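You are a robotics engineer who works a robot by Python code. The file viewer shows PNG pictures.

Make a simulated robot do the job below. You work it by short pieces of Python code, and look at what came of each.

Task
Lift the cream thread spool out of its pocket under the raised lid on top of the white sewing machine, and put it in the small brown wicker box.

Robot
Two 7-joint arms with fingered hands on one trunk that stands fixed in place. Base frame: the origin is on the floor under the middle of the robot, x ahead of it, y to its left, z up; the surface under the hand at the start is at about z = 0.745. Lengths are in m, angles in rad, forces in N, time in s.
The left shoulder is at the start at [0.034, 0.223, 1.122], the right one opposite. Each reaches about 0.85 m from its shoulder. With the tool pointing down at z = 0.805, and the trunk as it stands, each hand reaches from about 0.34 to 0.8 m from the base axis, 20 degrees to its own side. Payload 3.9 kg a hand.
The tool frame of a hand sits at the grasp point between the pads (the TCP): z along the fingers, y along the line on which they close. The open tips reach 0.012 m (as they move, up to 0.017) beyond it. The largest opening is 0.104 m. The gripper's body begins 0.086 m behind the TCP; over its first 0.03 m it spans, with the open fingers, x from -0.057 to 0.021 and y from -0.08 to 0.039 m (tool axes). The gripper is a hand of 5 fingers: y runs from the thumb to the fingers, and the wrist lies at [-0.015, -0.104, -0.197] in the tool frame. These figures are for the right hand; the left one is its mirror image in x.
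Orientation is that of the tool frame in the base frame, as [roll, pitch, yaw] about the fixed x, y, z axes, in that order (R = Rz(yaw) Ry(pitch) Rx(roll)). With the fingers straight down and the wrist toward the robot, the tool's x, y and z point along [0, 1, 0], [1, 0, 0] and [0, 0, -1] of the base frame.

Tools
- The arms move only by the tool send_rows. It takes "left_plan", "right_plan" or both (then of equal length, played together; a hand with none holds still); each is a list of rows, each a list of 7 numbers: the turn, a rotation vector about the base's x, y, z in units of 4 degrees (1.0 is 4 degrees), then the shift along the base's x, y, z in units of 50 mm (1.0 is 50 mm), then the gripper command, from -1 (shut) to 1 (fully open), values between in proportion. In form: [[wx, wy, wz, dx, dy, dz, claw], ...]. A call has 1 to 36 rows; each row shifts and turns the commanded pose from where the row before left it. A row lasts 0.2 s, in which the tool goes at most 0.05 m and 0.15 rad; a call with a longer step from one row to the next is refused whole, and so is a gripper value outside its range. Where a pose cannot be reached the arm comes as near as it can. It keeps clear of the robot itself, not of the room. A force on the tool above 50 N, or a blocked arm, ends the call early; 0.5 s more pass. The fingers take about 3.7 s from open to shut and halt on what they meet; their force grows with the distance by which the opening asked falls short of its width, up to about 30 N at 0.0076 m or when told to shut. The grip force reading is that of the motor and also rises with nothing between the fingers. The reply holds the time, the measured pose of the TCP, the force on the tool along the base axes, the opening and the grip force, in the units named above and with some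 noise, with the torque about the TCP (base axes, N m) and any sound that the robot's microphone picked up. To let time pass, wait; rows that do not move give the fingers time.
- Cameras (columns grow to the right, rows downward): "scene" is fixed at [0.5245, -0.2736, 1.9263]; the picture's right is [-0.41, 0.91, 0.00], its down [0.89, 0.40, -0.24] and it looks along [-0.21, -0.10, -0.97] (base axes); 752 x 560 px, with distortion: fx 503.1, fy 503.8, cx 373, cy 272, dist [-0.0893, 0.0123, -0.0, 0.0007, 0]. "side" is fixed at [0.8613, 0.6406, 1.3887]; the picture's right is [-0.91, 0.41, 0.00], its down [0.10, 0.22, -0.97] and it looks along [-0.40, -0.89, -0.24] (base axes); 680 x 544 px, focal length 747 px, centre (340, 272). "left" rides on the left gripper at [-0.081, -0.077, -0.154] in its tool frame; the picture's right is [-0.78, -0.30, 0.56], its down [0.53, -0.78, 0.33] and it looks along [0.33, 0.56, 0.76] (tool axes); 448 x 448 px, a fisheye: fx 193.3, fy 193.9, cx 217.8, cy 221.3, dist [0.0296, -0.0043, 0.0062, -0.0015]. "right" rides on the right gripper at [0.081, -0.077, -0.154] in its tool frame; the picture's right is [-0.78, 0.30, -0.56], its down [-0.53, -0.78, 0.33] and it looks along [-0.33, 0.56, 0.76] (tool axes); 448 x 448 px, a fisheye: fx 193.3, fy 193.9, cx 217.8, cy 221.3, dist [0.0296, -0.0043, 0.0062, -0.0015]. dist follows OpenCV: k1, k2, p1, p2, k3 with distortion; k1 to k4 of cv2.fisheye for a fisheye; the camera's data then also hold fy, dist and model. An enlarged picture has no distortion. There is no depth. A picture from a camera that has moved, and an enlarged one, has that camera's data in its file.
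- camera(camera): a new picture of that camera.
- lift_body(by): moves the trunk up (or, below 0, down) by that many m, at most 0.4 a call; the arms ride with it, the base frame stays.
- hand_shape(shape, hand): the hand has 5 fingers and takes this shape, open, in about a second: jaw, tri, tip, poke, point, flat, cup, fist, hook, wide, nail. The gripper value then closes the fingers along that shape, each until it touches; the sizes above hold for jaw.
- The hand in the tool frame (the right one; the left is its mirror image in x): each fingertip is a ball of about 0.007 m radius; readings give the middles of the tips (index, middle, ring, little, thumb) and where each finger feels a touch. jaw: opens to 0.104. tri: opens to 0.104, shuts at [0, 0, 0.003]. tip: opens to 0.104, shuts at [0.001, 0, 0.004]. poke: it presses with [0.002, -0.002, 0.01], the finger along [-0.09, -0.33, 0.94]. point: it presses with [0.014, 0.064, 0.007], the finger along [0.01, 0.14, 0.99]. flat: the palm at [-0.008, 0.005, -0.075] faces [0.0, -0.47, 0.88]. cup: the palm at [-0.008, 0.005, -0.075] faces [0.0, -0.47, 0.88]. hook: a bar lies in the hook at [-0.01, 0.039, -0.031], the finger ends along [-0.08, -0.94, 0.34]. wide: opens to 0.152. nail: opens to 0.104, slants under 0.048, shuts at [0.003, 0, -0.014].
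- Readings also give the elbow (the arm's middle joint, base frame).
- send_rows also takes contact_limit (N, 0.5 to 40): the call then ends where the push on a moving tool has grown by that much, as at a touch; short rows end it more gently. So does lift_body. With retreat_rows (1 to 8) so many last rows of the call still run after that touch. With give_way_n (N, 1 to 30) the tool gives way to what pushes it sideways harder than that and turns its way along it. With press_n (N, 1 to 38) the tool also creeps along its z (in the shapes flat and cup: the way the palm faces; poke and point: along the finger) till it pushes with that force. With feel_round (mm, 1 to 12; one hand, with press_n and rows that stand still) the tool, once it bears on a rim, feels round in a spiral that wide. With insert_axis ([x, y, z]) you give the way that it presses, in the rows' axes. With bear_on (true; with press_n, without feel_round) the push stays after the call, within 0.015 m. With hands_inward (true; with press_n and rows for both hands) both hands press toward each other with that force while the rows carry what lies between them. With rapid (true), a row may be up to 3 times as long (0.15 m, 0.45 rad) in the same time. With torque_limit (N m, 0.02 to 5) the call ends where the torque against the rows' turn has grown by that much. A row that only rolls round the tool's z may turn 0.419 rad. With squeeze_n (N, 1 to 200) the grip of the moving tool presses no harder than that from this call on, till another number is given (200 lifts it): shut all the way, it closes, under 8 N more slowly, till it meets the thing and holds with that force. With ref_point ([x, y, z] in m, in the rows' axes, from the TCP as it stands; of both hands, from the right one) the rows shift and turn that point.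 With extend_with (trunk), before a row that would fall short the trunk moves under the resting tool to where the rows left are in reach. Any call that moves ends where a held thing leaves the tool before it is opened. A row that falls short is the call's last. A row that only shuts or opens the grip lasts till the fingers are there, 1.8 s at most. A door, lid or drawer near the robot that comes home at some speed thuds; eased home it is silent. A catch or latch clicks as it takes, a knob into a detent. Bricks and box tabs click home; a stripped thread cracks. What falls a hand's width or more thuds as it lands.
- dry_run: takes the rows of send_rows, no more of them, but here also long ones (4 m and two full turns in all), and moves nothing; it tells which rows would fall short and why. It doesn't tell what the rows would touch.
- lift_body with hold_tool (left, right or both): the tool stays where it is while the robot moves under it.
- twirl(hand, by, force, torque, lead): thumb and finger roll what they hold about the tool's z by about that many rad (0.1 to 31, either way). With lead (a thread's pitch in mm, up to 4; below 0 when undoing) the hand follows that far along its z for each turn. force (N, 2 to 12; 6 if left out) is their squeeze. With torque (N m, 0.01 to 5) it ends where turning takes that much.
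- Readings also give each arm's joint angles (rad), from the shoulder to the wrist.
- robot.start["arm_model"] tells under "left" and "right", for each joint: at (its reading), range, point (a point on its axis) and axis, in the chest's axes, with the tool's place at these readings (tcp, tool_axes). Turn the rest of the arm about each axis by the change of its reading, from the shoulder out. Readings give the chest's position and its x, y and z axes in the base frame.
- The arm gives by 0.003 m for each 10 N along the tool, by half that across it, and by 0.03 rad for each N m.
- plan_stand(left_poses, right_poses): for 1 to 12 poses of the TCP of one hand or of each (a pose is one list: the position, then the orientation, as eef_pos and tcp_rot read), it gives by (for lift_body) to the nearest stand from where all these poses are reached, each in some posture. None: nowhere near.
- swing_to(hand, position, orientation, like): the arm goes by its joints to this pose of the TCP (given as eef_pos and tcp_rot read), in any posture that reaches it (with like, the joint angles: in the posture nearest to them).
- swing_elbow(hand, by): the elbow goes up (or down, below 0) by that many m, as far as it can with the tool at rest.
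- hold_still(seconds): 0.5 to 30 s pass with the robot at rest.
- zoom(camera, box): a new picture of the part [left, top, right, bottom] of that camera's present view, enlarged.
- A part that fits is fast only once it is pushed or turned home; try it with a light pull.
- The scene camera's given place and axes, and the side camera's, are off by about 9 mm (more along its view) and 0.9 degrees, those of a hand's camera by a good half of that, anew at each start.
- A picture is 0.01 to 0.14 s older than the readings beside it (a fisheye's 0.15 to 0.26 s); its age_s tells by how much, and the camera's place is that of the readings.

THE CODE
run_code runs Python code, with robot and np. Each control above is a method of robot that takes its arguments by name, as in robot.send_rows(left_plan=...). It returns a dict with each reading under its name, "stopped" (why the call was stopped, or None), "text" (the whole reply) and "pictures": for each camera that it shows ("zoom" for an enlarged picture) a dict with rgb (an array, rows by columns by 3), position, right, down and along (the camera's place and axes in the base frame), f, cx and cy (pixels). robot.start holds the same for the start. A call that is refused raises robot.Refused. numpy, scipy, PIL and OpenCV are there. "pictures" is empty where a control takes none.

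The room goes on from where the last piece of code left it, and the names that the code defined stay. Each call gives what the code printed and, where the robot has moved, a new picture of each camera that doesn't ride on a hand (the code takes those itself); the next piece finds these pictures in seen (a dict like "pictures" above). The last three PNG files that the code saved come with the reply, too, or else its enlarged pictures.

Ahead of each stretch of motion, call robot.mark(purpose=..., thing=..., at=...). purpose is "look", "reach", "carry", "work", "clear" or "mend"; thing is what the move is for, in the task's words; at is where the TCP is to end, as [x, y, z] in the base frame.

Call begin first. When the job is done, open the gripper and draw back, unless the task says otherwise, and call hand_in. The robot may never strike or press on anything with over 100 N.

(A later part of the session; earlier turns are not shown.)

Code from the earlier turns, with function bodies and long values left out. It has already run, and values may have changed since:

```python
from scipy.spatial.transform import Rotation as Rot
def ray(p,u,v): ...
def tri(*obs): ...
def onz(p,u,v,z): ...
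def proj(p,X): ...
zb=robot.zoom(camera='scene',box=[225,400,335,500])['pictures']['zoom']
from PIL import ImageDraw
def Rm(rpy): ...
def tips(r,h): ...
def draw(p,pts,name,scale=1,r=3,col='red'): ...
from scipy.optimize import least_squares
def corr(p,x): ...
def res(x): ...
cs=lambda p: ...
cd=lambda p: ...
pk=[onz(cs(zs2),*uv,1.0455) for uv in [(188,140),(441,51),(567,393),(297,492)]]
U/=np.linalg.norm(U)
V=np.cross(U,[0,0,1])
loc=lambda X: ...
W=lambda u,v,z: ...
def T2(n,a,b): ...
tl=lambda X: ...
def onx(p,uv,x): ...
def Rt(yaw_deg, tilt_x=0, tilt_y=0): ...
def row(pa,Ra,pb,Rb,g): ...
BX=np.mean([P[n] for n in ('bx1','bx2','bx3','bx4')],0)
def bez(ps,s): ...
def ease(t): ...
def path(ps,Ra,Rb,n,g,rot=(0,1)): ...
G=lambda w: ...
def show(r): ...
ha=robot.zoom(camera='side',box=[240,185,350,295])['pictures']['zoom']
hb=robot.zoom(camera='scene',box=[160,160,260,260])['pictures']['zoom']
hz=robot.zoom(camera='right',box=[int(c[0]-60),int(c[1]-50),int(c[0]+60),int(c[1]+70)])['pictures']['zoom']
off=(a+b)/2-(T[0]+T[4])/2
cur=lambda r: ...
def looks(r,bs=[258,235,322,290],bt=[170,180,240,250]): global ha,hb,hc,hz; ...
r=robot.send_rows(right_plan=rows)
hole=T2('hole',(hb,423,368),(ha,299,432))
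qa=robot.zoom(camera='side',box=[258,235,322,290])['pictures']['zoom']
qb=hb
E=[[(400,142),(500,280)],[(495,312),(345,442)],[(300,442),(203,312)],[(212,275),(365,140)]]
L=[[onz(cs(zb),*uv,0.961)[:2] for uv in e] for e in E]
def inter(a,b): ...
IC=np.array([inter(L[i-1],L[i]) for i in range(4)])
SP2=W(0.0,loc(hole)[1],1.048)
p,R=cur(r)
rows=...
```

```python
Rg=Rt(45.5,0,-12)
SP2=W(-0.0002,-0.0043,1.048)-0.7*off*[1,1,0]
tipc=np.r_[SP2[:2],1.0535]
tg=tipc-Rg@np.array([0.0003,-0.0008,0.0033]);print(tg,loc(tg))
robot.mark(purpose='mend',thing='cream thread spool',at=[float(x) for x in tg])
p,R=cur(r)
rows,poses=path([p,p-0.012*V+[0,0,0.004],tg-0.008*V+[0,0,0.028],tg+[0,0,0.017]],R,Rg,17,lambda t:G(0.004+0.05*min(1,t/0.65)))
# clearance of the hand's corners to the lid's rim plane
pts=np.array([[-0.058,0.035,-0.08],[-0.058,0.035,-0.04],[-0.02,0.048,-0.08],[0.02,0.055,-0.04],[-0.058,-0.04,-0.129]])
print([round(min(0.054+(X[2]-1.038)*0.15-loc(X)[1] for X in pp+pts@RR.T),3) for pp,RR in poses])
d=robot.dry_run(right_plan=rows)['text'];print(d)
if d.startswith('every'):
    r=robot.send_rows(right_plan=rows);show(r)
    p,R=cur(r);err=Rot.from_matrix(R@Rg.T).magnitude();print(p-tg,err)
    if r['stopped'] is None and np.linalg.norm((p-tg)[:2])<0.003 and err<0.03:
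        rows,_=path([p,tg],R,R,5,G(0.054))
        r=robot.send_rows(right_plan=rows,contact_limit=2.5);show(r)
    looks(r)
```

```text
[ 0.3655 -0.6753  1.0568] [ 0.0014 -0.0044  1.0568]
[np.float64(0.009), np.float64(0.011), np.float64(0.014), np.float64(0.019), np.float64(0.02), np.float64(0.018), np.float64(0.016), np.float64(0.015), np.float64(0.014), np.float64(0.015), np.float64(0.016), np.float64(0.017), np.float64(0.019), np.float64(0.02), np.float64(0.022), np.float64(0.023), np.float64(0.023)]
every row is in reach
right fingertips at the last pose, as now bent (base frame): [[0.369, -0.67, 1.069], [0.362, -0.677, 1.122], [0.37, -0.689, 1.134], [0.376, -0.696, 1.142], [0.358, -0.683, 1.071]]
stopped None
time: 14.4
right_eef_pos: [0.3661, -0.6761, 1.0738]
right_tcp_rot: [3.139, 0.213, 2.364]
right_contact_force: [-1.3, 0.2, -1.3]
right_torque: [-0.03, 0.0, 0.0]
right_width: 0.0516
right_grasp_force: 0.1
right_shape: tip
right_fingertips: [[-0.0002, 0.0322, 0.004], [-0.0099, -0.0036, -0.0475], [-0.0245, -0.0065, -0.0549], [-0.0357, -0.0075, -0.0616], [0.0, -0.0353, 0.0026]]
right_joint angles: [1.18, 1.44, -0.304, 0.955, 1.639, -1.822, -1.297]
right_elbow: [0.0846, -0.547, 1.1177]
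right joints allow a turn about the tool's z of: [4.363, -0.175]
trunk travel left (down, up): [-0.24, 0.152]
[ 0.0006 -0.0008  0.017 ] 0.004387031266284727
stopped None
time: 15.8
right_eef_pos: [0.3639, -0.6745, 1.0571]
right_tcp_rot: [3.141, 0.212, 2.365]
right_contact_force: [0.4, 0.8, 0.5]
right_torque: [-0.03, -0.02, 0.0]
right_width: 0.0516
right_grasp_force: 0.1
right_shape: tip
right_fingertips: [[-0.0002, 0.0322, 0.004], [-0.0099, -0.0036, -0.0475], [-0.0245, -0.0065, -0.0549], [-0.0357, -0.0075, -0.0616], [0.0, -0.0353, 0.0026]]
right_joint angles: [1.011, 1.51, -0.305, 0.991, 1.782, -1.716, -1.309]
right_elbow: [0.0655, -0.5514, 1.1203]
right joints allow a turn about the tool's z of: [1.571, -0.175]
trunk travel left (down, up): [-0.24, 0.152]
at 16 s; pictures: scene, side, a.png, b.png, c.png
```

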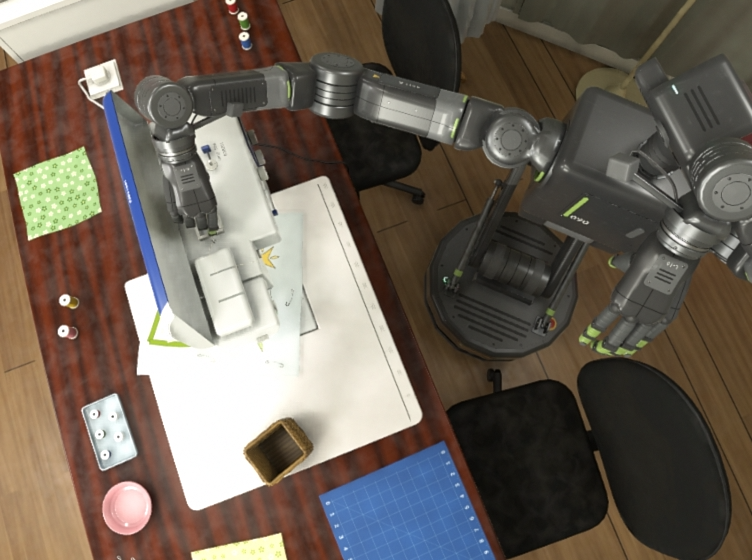

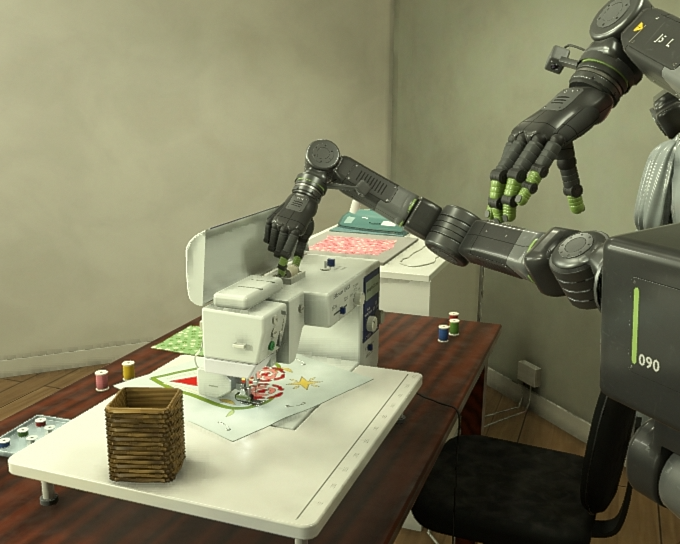

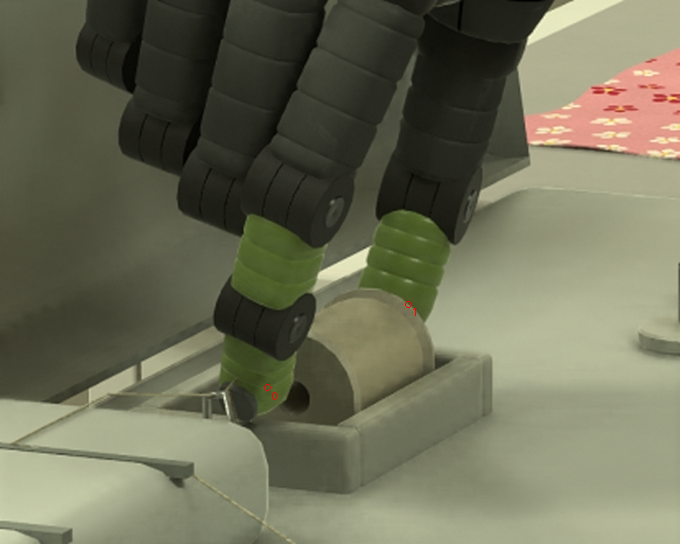

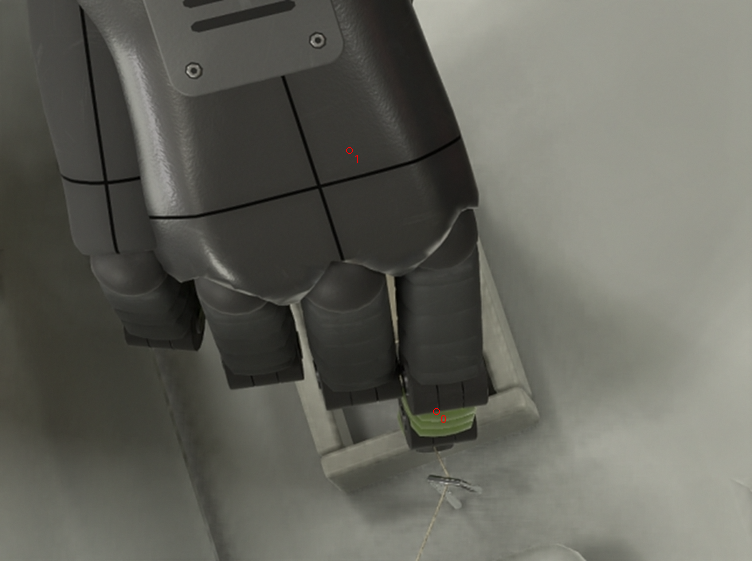

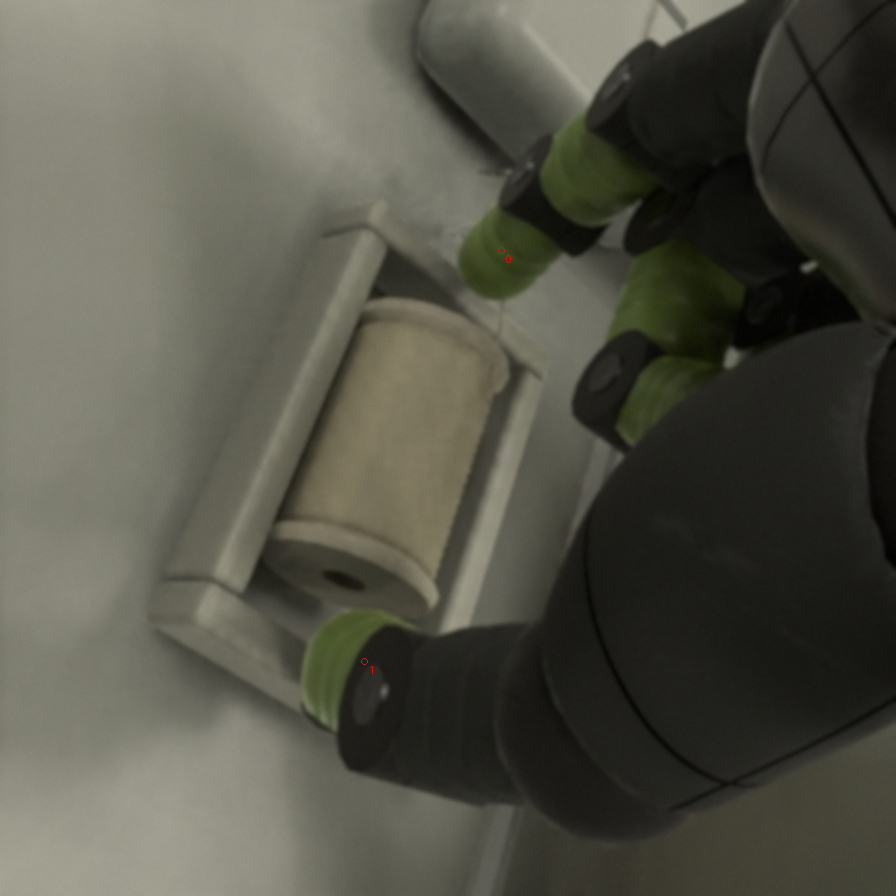

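```python
r=robot.send_rows(right_plan=[[0,0,0,0,0,0,-1]]*2,squeeze_n=7);show(r);looks(r);r_grip=r
```

```text
stopped None
time: 17.6
right_eef_pos: [0.3639, -0.6745, 1.057]
right_tcp_rot: [3.138, 0.214, 2.365]
right_contact_force: [0.9, 0.4, -0.1]
right_mean force: [-0.1, 0.02, 0.03]
right_torque: [0.07, -0.02, -0.02]
right_width: 0.0334
right_grasp_force: 7.0
right_shape: tip
right_fingertips: [[0.0008, 0.0233, 0.004], [-0.0079, -0.004, -0.0547], [-0.0246, -0.0051, -0.0637], [-0.0361, -0.0068, -0.068], [-0.0005, -0.0257, 0.0027]]
right_touch: [[-0.0002, 0.0193, 0.0044], -, -, -, [0.0002, -0.021, 0.0027]]
right_joint angles: [1.011, 1.51, -0.305, 0.991, 1.782, -1.716, -1.309]
right_elbow: [0.0655, -0.5514, 1.1203]
right joints allow a turn about the tool's z of: [1.571, -0.175]
trunk travel left (down, up): [-0.24, 0.152]
at 18 s; pictures: scene, side, a.png, b.png, c.png
```

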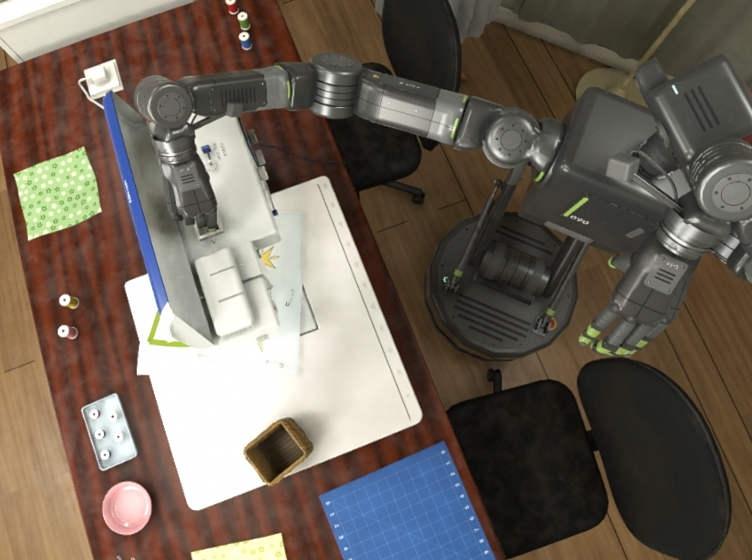

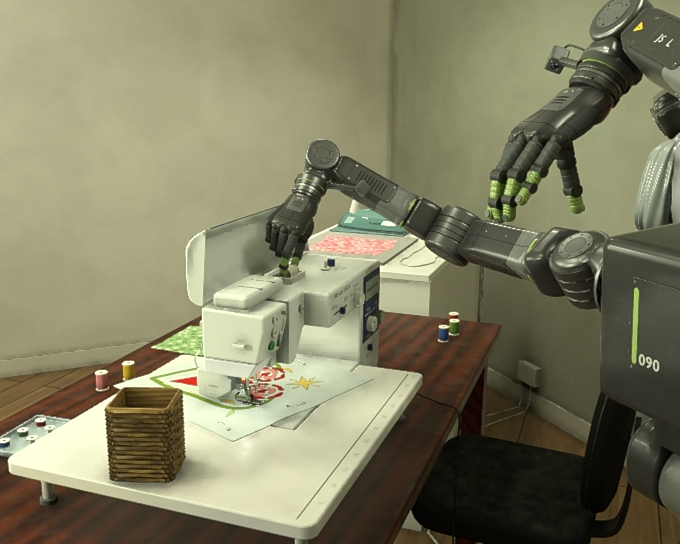

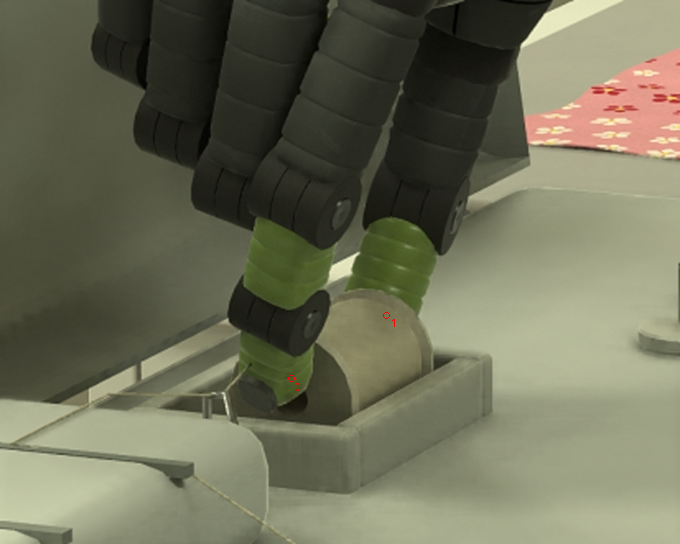

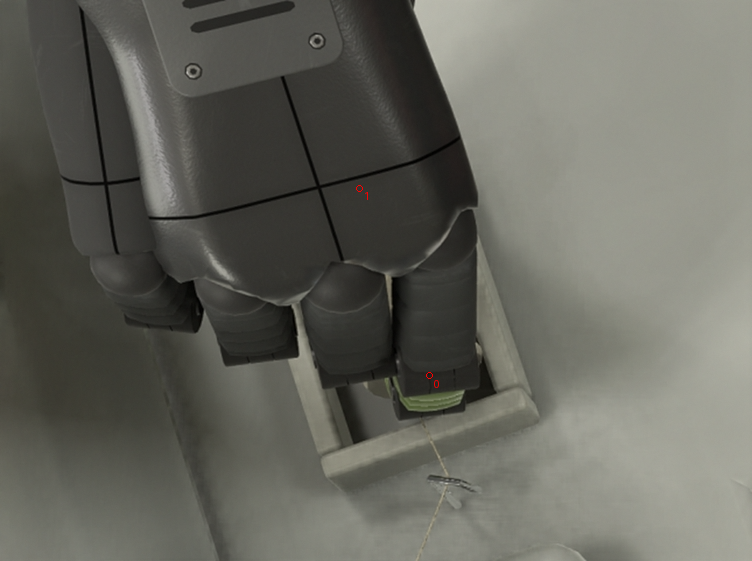

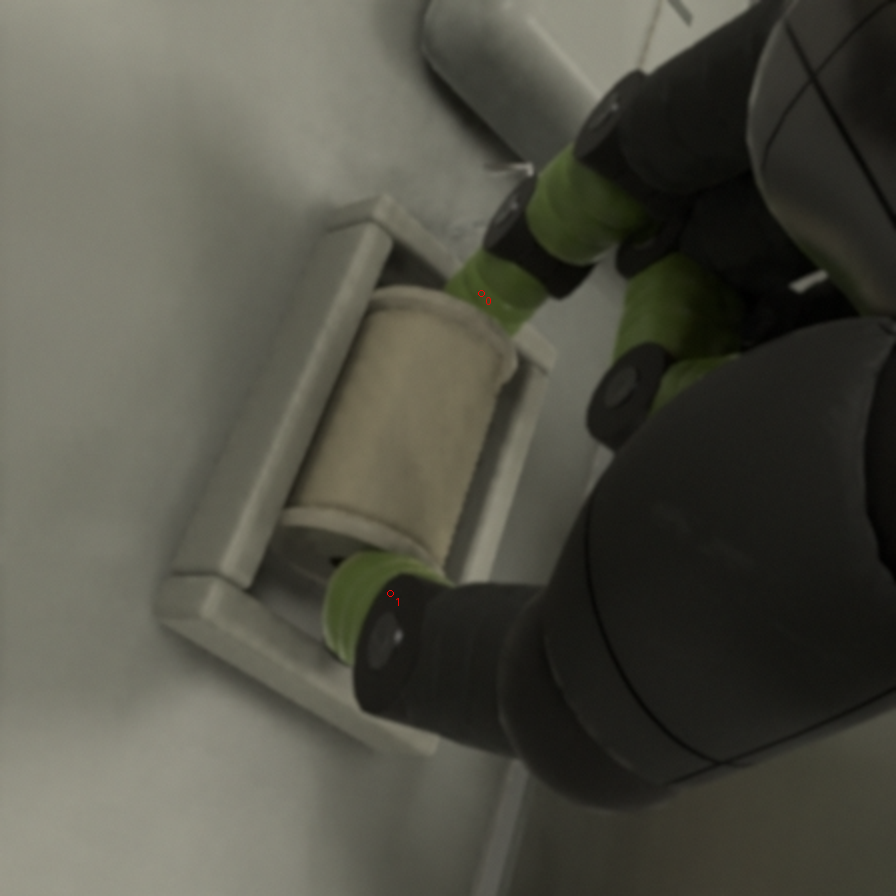

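```python
robot.mark(purpose='carry',thing='cream thread spool',at=[0.699,-0.391,0.935])
rows=[[0,0,0,0,0,d/0.05,-1] for d in (0.003,0.006,0.008,0.009,0.009,0.005)]
print(robot.dry_run(right_plan=rows)['text'])
r=robot.send_rows(right_plan=rows);show(r);looks(r,bs=[255,222,325,288]);r_lift=r
```

```text
every row is in reach
right fingertips at the last pose, as now bent (base frame): [[0.382, -0.658, 1.093], [0.359, -0.674, 1.152], [0.369, -0.686, 1.164], [0.375, -0.694, 1.171], [0.347, -0.693, 1.094]]
stopped stopped in row 6 (right hand): the held thing left the tool; the commanded pose is now the measured one
time: 19.2
right_eef_pos: [0.3657, -0.6748, 1.0967]
right_tcp_rot: [-3.14, 0.21, 2.365]
right_contact_force: [0.2, 0.2, -0.1]
right_torque: [0.02, 0.01, 0.01]
right_width: 0.0192
right_grasp_force: 0.0
right_shape: tip
right_fingertips: [[-0.0001, 0.0141, 0.0043], [-0.0075, -0.0039, -0.0526], [-0.025, -0.0066, -0.0592], [-0.0361, -0.0077, -0.0659], [0.0012, -0.0168, 0.0019]]
right_joint angles: [1.368, 1.37, -0.314, 0.909, 1.489, -1.932, -1.288]
right_elbow: [0.1094, -0.5429, 1.1176]
right joints allow a turn about the tool's z of: [4.189, -0.175]
trunk travel left (down, up): [-0.24, 0.152]
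stopped in row 6 (right hand): the held thing left the tool; the commanded pose is now the measured one
at 20 s; pictures: scene, side, a.png, b.png, c.png
```

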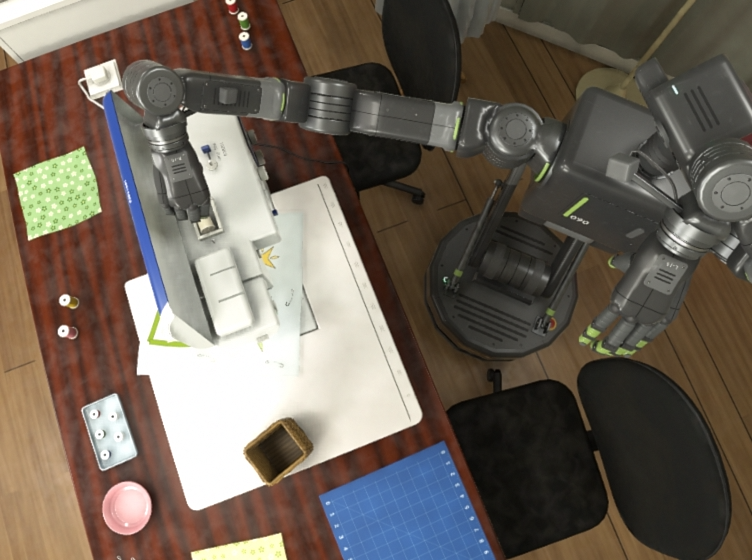

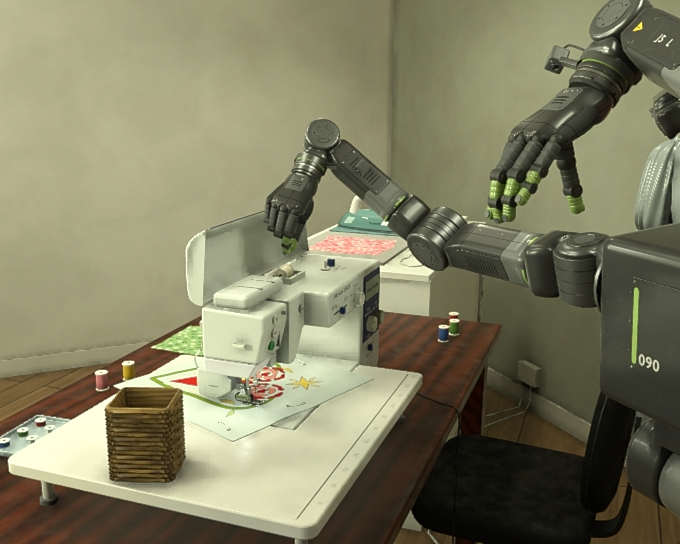

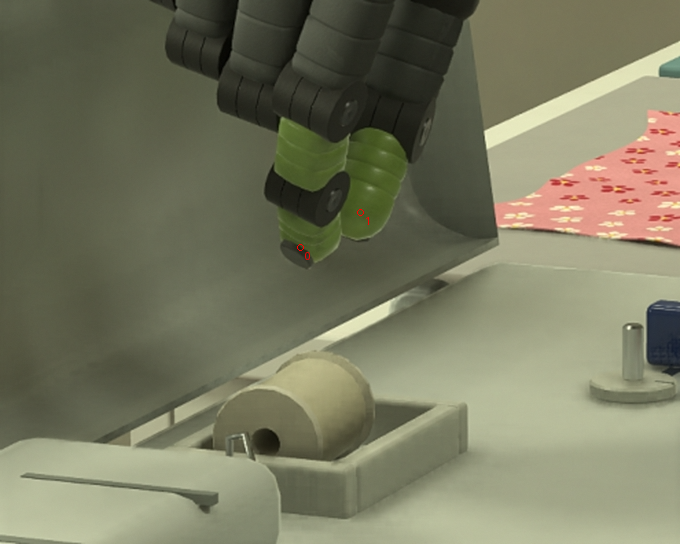

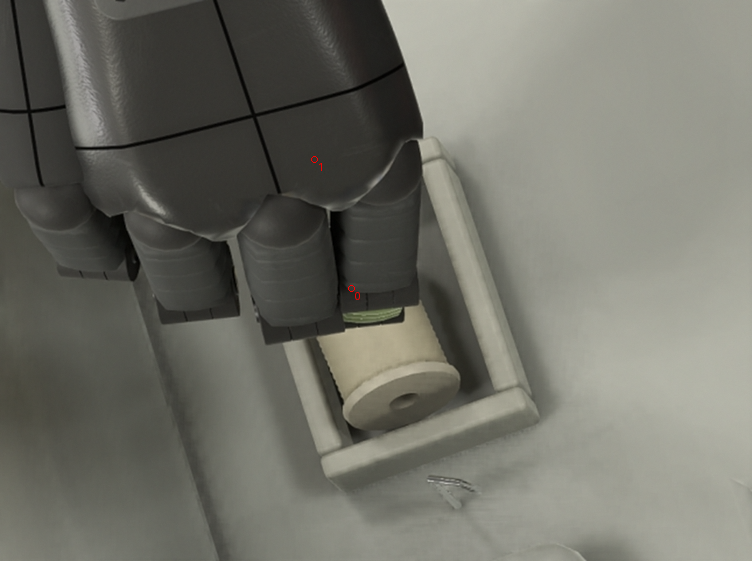

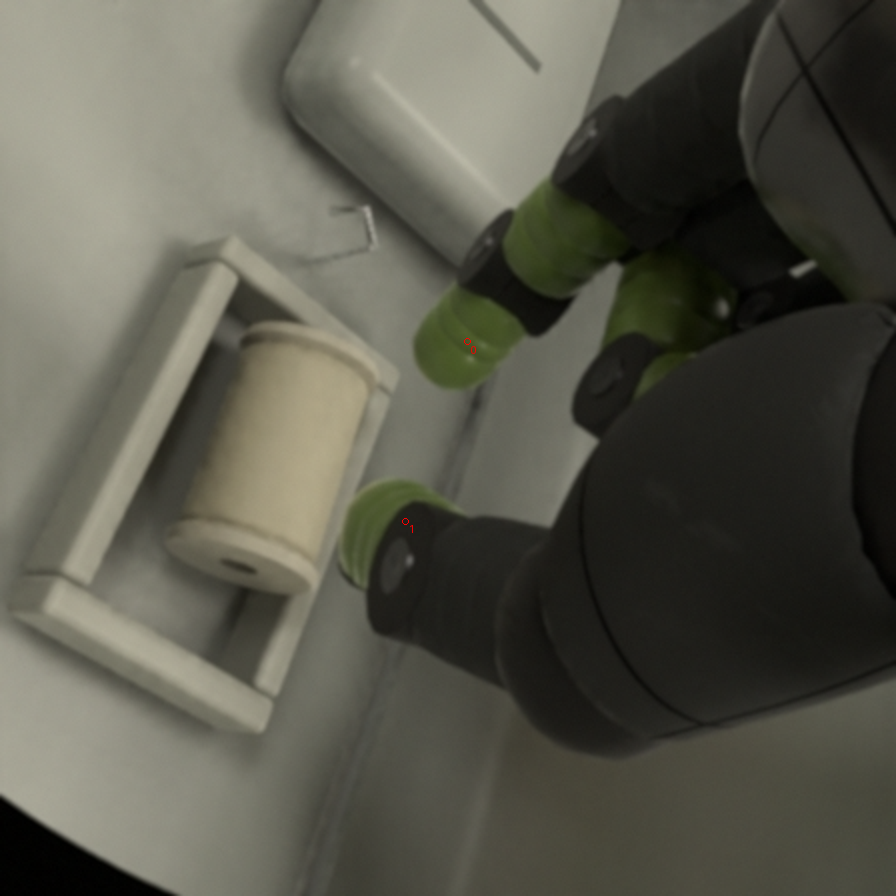

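```python
looks(r,bs=[262,250,318,295],bt=[180,192,232,246])
```

```text
at 20 s; pictures: a.png, b.png, c.png
```

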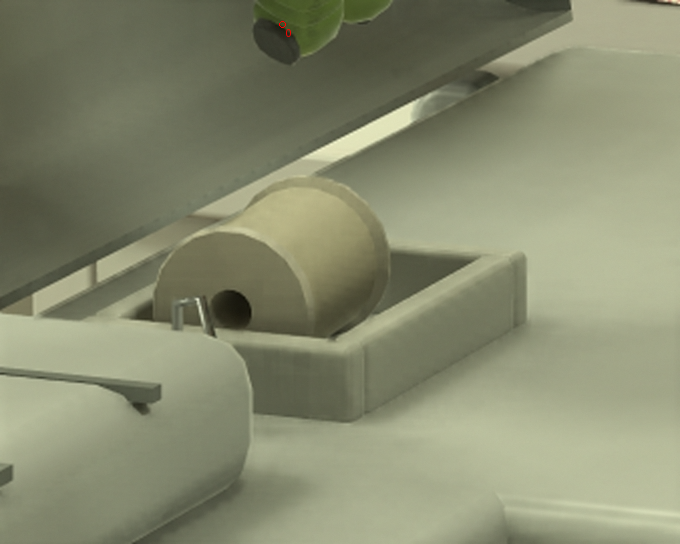

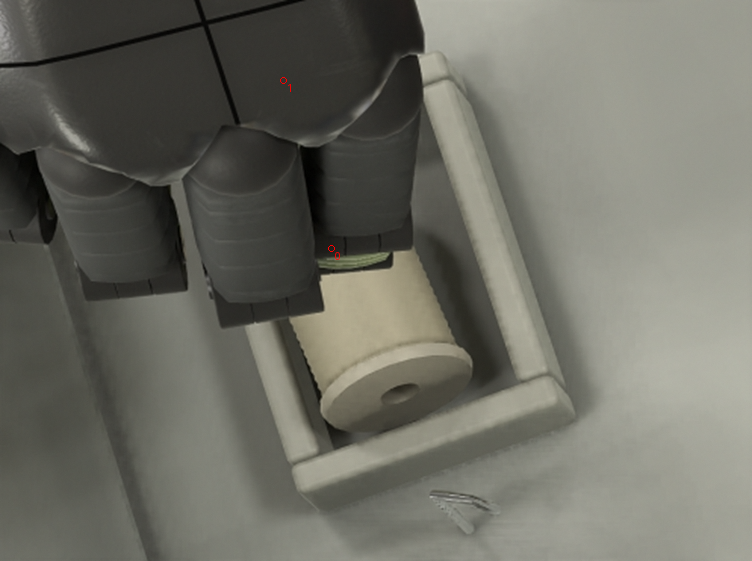

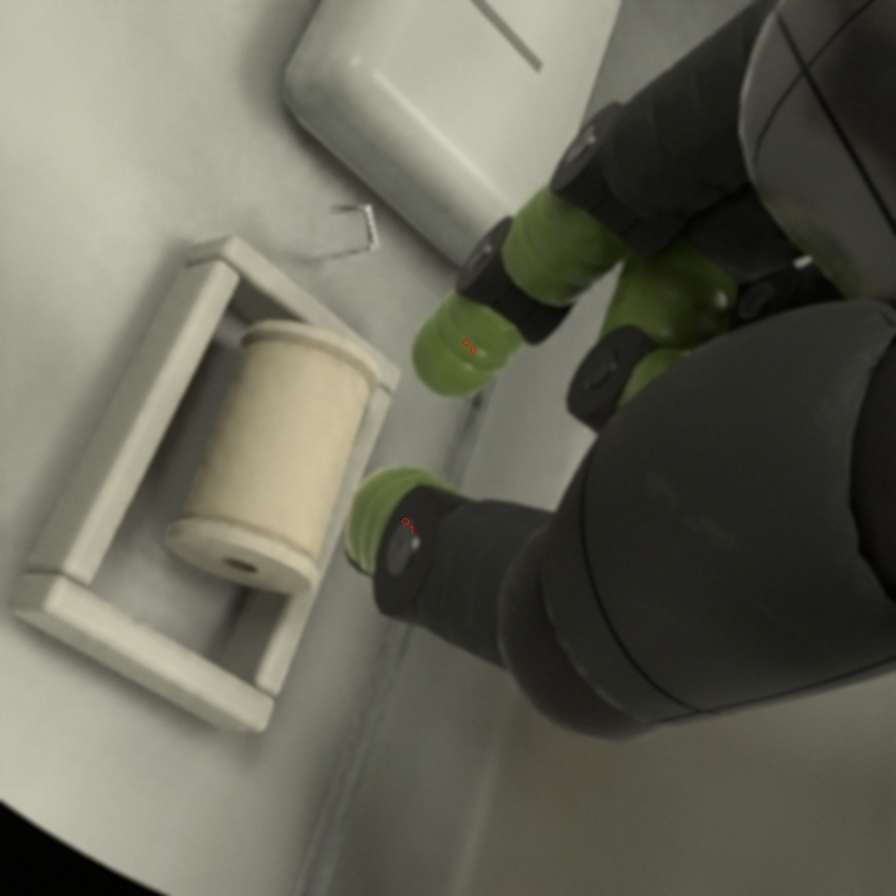

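```python
hole=T2('hole',(hb,398,393),(ha,231,309))
# correct the hand camera on the pocket's top corners
obs=[(pk[0],(273,702)),(pk[1],(45,607)),(pk[2],(229,237)),(pk[3],(401,375))]
def res2(x):
    q=corr(hz,x);rr=list(x[:3]/0.006)+list(x[3:]/0.004)
    for X,uv in obs: rr+=list((proj(q,X)[0]-np.array(uv)/2)/2.5)
    return rr
s2=least_squares(res2,np.zeros(6));print(s2.x,s2.fun[6:]*2.5);hq=corr(hz,s2.x)
far=onz(hq,239/2,567/2,1.048);print('far',loc(far))
def rings(c,yaw):
    a=np.array([np.cos(yaw),np.sin(yaw),0]);b=np.cross(a,[0,0,1]);t=np.linspace(0,2*np.pi,48)
    return [c+s*0.02*a+rad*(np.outer(np.cos(t),b)+np.outer(np.sin(t),[0,0,1])) for s in(-1,1) for rad in (0.0142,0.0035)]
def drawl(p,Ls,name,sc=1):
    im=draw(p,[],None,sc);d=ImageDraw.Draw(im)
    for l in Ls: d.line([tuple(x) for x in proj(p,l)*sc],fill='red')
    im.save(name)
yw=np.radians(45.5+4.5);c=np.r_[hole[:2],1.0482]-0.02*np.array([np.cos(yw),np.sin(yw),0]);print(loc(c))
for p_,n,sc in((cd(ha),'a.png',1),(cs(hb),'b.png',1),(hq,'c.png',2)): drawl(p_,rings(c,yw),n,sc)
```

```text
hole [ 0.3869 -0.6629  1.0482] [0.0253 0.0022 1.0482] 0.0002
[-0.0002 -0.0002 -0.002  -0.0031  0.0014  0.008 ] [-2.3324  8.3873  3.8405 -4.121  -2.3333 -2.6401  0.7951 -1.9861]
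far [-0.0166  0.0045  1.048 ]
[0.0053 0.0038 1.0482]
at 20 s; pictures: a.png, b.png, c.png
```

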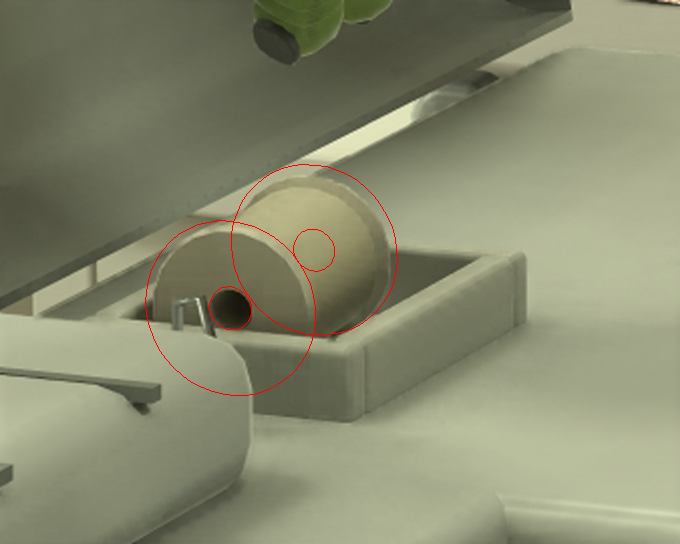

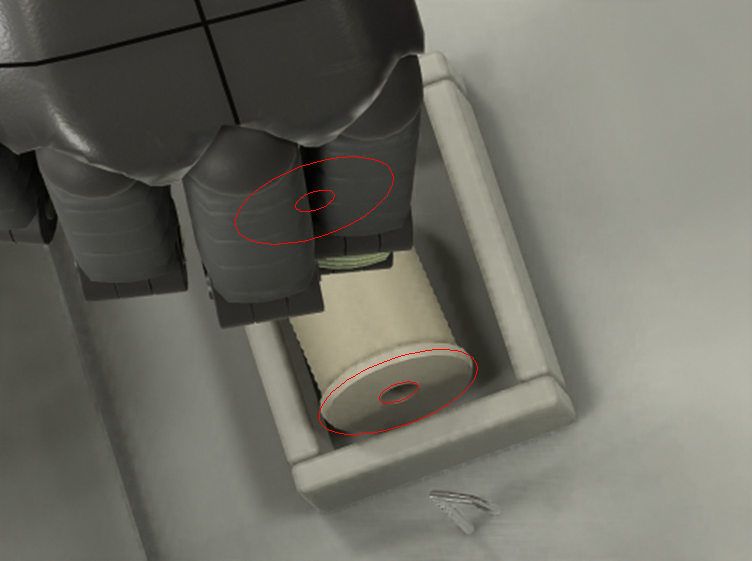

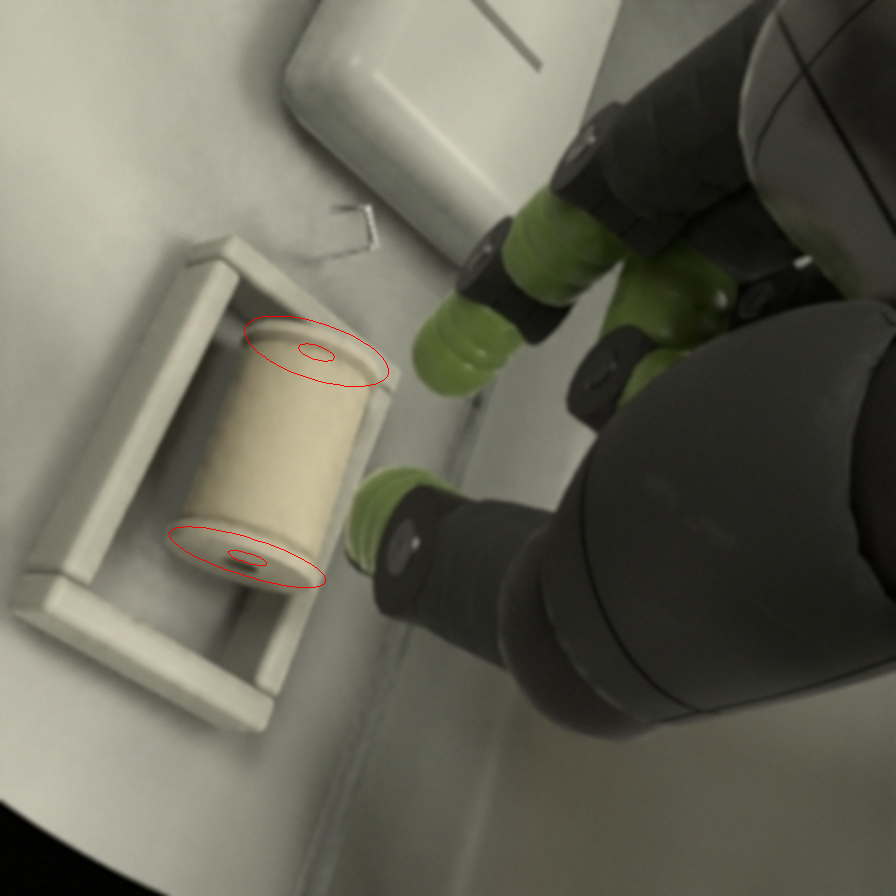

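```python
Rg=Rt(49.5,-1.5,-14);print('tip heights',Rg[2]@[0,0.0233,0.004],Rg[2]@[0,-0.0257,0.0027])
tg=W(0.0065,0.0014,1.0552)
robot.mark(purpose='mend',thing='cream thread spool',at=[float(x) for x in tg])
p,R=cur(r)
rows,poses=path([p,tg+[0,0,0.03],tg+[0,0,0.018]],R,Rg,7,G(0.051))
d=robot.dry_run(right_plan=rows)['text'];print(d)
if d.startswith('every'):
    r=robot.send_rows(right_plan=rows);show(r)
    p,R=cur(r);print(p-tg)
    if r['stopped'] is None and np.linalg.norm((p-tg)[:2])<0.003 and r['right_width']>0.046:
        rows,_=path([p,np.r_[(p[:2]+tg[:2])/2,tg[2]]],R,R,6,G(0.051))
        r=robot.send_rows(right_plan=rows,contact_limit=2);show(r);print(loc(cur(r)[0]))
    looks(r)
```

```text
tip heights -0.0032759543349070133 -0.0032849552403094156
every row is in reach
right fingertips at the last pose, as now bent (base frame): [[0.378, -0.668, 1.069], [0.366, -0.676, 1.121], [0.375, -0.688, 1.132], [0.381, -0.696, 1.141], [0.366, -0.683, 1.069]]
stopped None
time: 21.4
right_eef_pos: [0.3716, -0.6742, 1.0721]
right_tcp_rot: [3.12, 0.244, 2.433]
right_contact_force: [0.3, 0.3, 1.0]
right_torque: [-0.02, 0.0, 0.04]
right_width: 0.0507
right_grasp_force: 0.1
right_shape: tip
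right_fingertips: [[-0.0004, 0.033, 0.0038], [-0.0078, -0.0036, -0.0483], [-0.0257, -0.0067, -0.0548], [-0.0363, -0.0088, -0.0621], [0.0002, -0.0337, 0.0029]]
right_joint angles: [1.206, 1.4, -0.274, 0.911, 1.609, -1.854, -1.384]
right_elbow: [0.0955, -0.5461, 1.1115]
right joints allow a turn about the tool's z of: [0.175, -0.175]
trunk travel left (down, up): [-0.24, 0.152]
[-0.0016  0.0015  0.0169]
stopped stopped in row 6 (right hand): the force on the tool changed by as much as was asked; the commanded pose now lies on the row's line, as far along as the tool got
time: 23.3
right_eef_pos: [0.3735, -0.6769, 1.0575]
right_tcp_rot: [3.12, 0.245, 2.431]
right_contact_force: [-0.2, 0.1, 0.5]
right_torque: [0.03, 0.0, -0.02]
right_width: 0.0506
right_grasp_force: 0.1
right_shape: tip
right_fingertips: [[-0.0004, 0.033, 0.0038], [-0.0078, -0.0036, -0.0483], [-0.0257, -0.0067, -0.0548], [-0.0363, -0.0088, -0.0621], [0.0002, -0.0337, 0.0029]]
right_touch: [-, -, -, -, [0.0039, -0.0381, 0.0113]]
right_joint angles: [1.094, 1.428, -0.255, 0.923, 1.677, -1.796, -1.4]
right_elbow: [0.0878, -0.5453, 1.1085]
right joints allow a turn about the tool's z of: [0.0, -0.175]
trunk travel left (down, up): [-0.24, 0.152]
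stopped in row 6 (right hand): the force on the tool changed by as much as was asked; the commanded pose now lies on the row's line, as far along as the tool got
[0.0059 0.0025 1.0575]
at 23 s; pictures: scene, side, a.png, b.png, c.png
```

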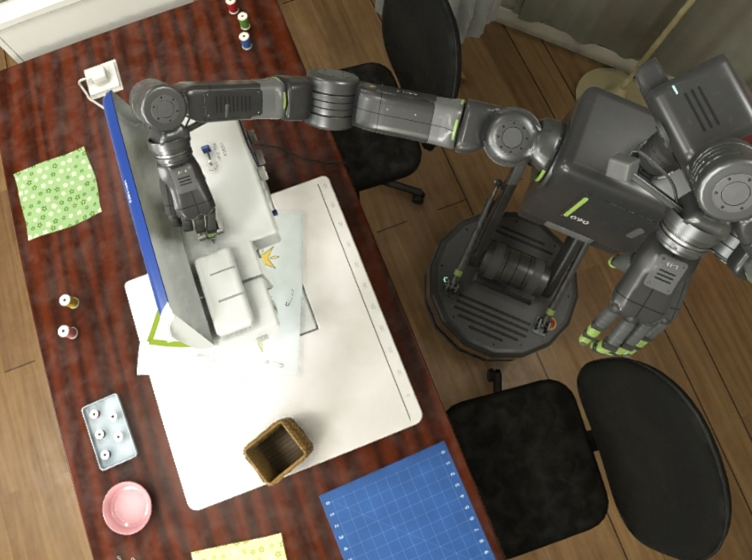

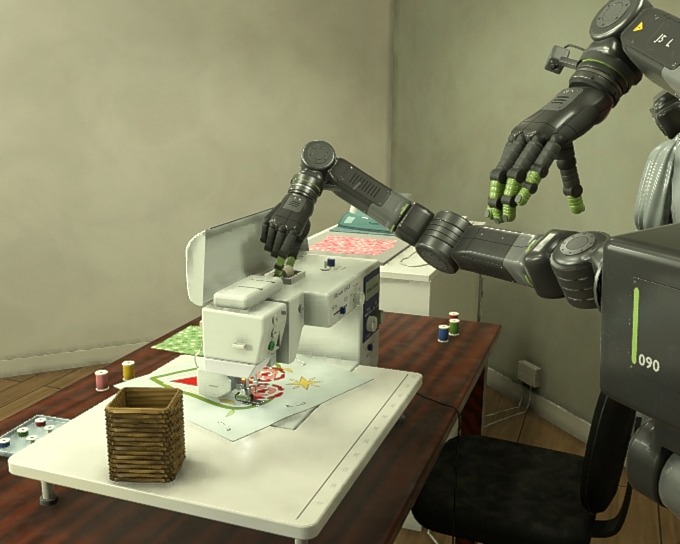

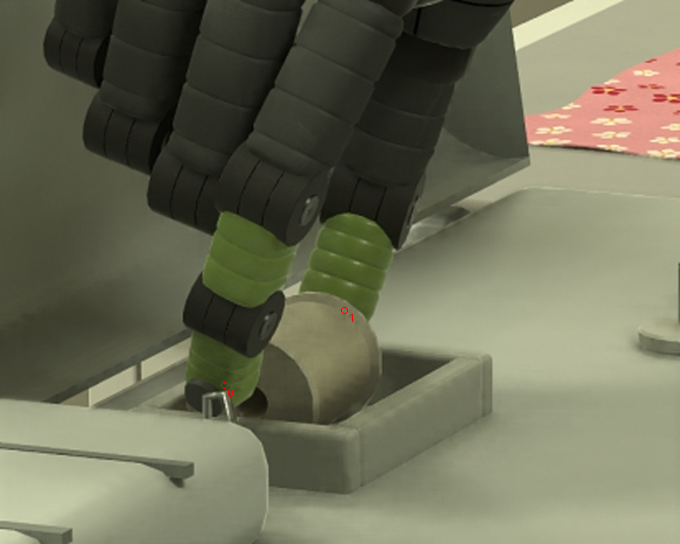

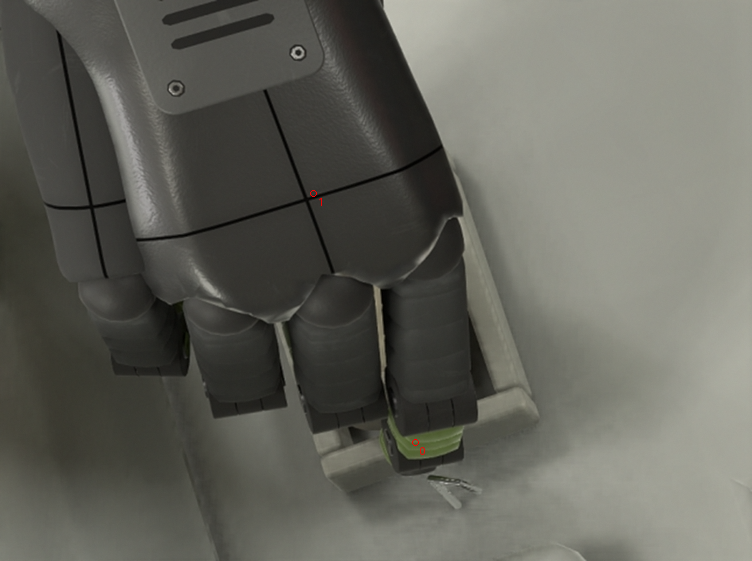

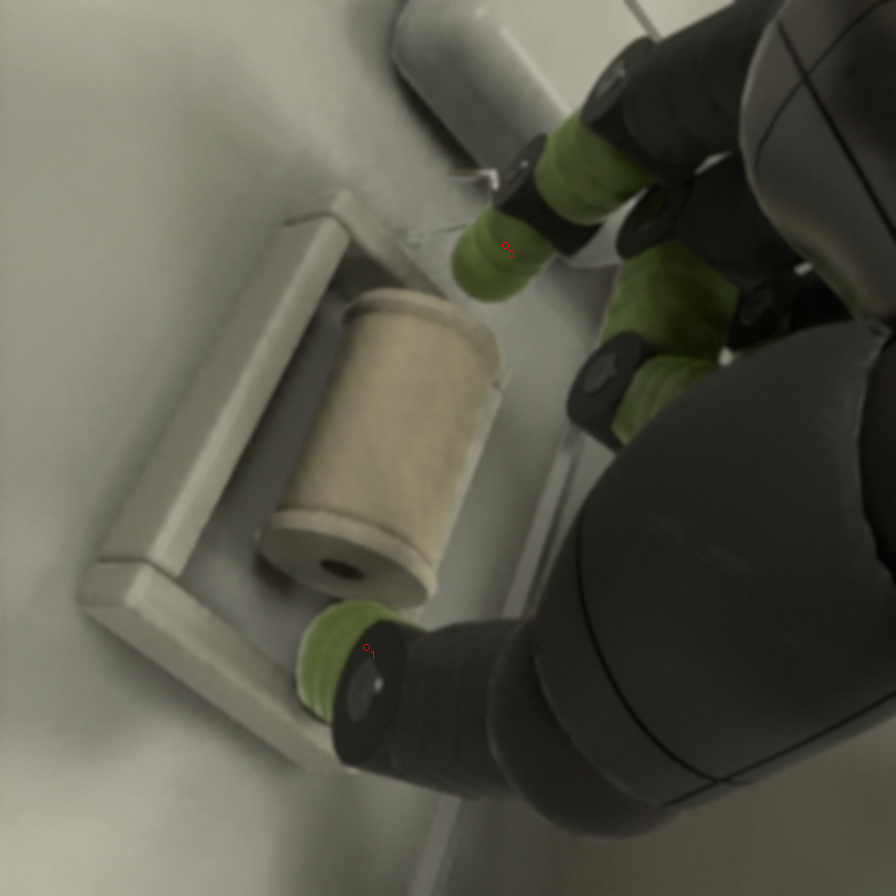

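```python
g=G(0.0415)
rows=[[0,0,0,0,0,0,g]]+[[0,0,0,0.0003*U[0]/0.05,0.0003*U[1]/0.05,-0.0008/0.05,g]]*3
r=robot.send_rows(right_plan=rows,contact_limit=1.5,squeeze_n=3.5);show(r)
r=robot.send_rows(right_plan=[[0,0,0,0,0,0,-1]]*3,squeeze_n=3.5);show(r);print(loc(cur(r)[0]));looks(r)
```

```text
stopped None
time: 24.6
right_eef_pos: [0.3733, -0.6764, 1.0539]
right_tcp_rot: [3.12, 0.243, 2.431]
right_contact_force: [-0.3, -0.5, -0.5]
right_torque: [0.02, -0.03, 0.02]
right_width: 0.0416
right_grasp_force: 0.1
right_shape: tip
right_fingertips: [[-0.0007, 0.0289, 0.0044], [-0.0094, -0.0042, -0.0471], [-0.0257, -0.0067, -0.0548], [-0.0361, -0.0084, -0.062], [0.0003, -0.0288, 0.0027]]
right_joint angles: [1.056, 1.442, -0.25, 0.937, 1.707, -1.775, -1.396]
right_elbow: [0.082, -0.5463, 1.1123]
right joints allow a turn about the tool's z of: [0.0, -0.175]
trunk travel left (down, up): [-0.24, 0.152]
stopped None
time: 26.2
right_eef_pos: [0.3738, -0.6763, 1.0557]
right_tcp_rot: [3.118, 0.243, 2.432]
right_contact_force: [1.6, 0.3, -0.1]
right_mean force: [0.62, 0.62, 0.21]
right_torque: [-0.01, -0.01, 0.0]
right_width: 0.0375
right_grasp_force: 3.5
right_shape: tip
right_fingertips: [[0.0004, 0.027, 0.0045], [-0.0087, -0.003, -0.0545], [-0.0249, -0.0062, -0.0602], [-0.0361, -0.0068, -0.0658], [-0.0004, -0.0256, 0.0032]]
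right_touch: [[0.0012, 0.0243, 0.0068], -, -, -, [-0.0001, -0.0189, 0.0029]]
right_joint angles: [1.056, 1.44, -0.25, 0.937, 1.707, -1.775, -1.396]
right_elbow: [0.082, -0.5463, 1.1123]
right joints allow a turn about the tool's z of: [0.0, -0.175]
trunk travel left (down, up): [-0.24, 0.152]
[0.0065 0.0022 1.0557]
at 26 s; pictures: scene, side, a.png, b.png, c.png
```

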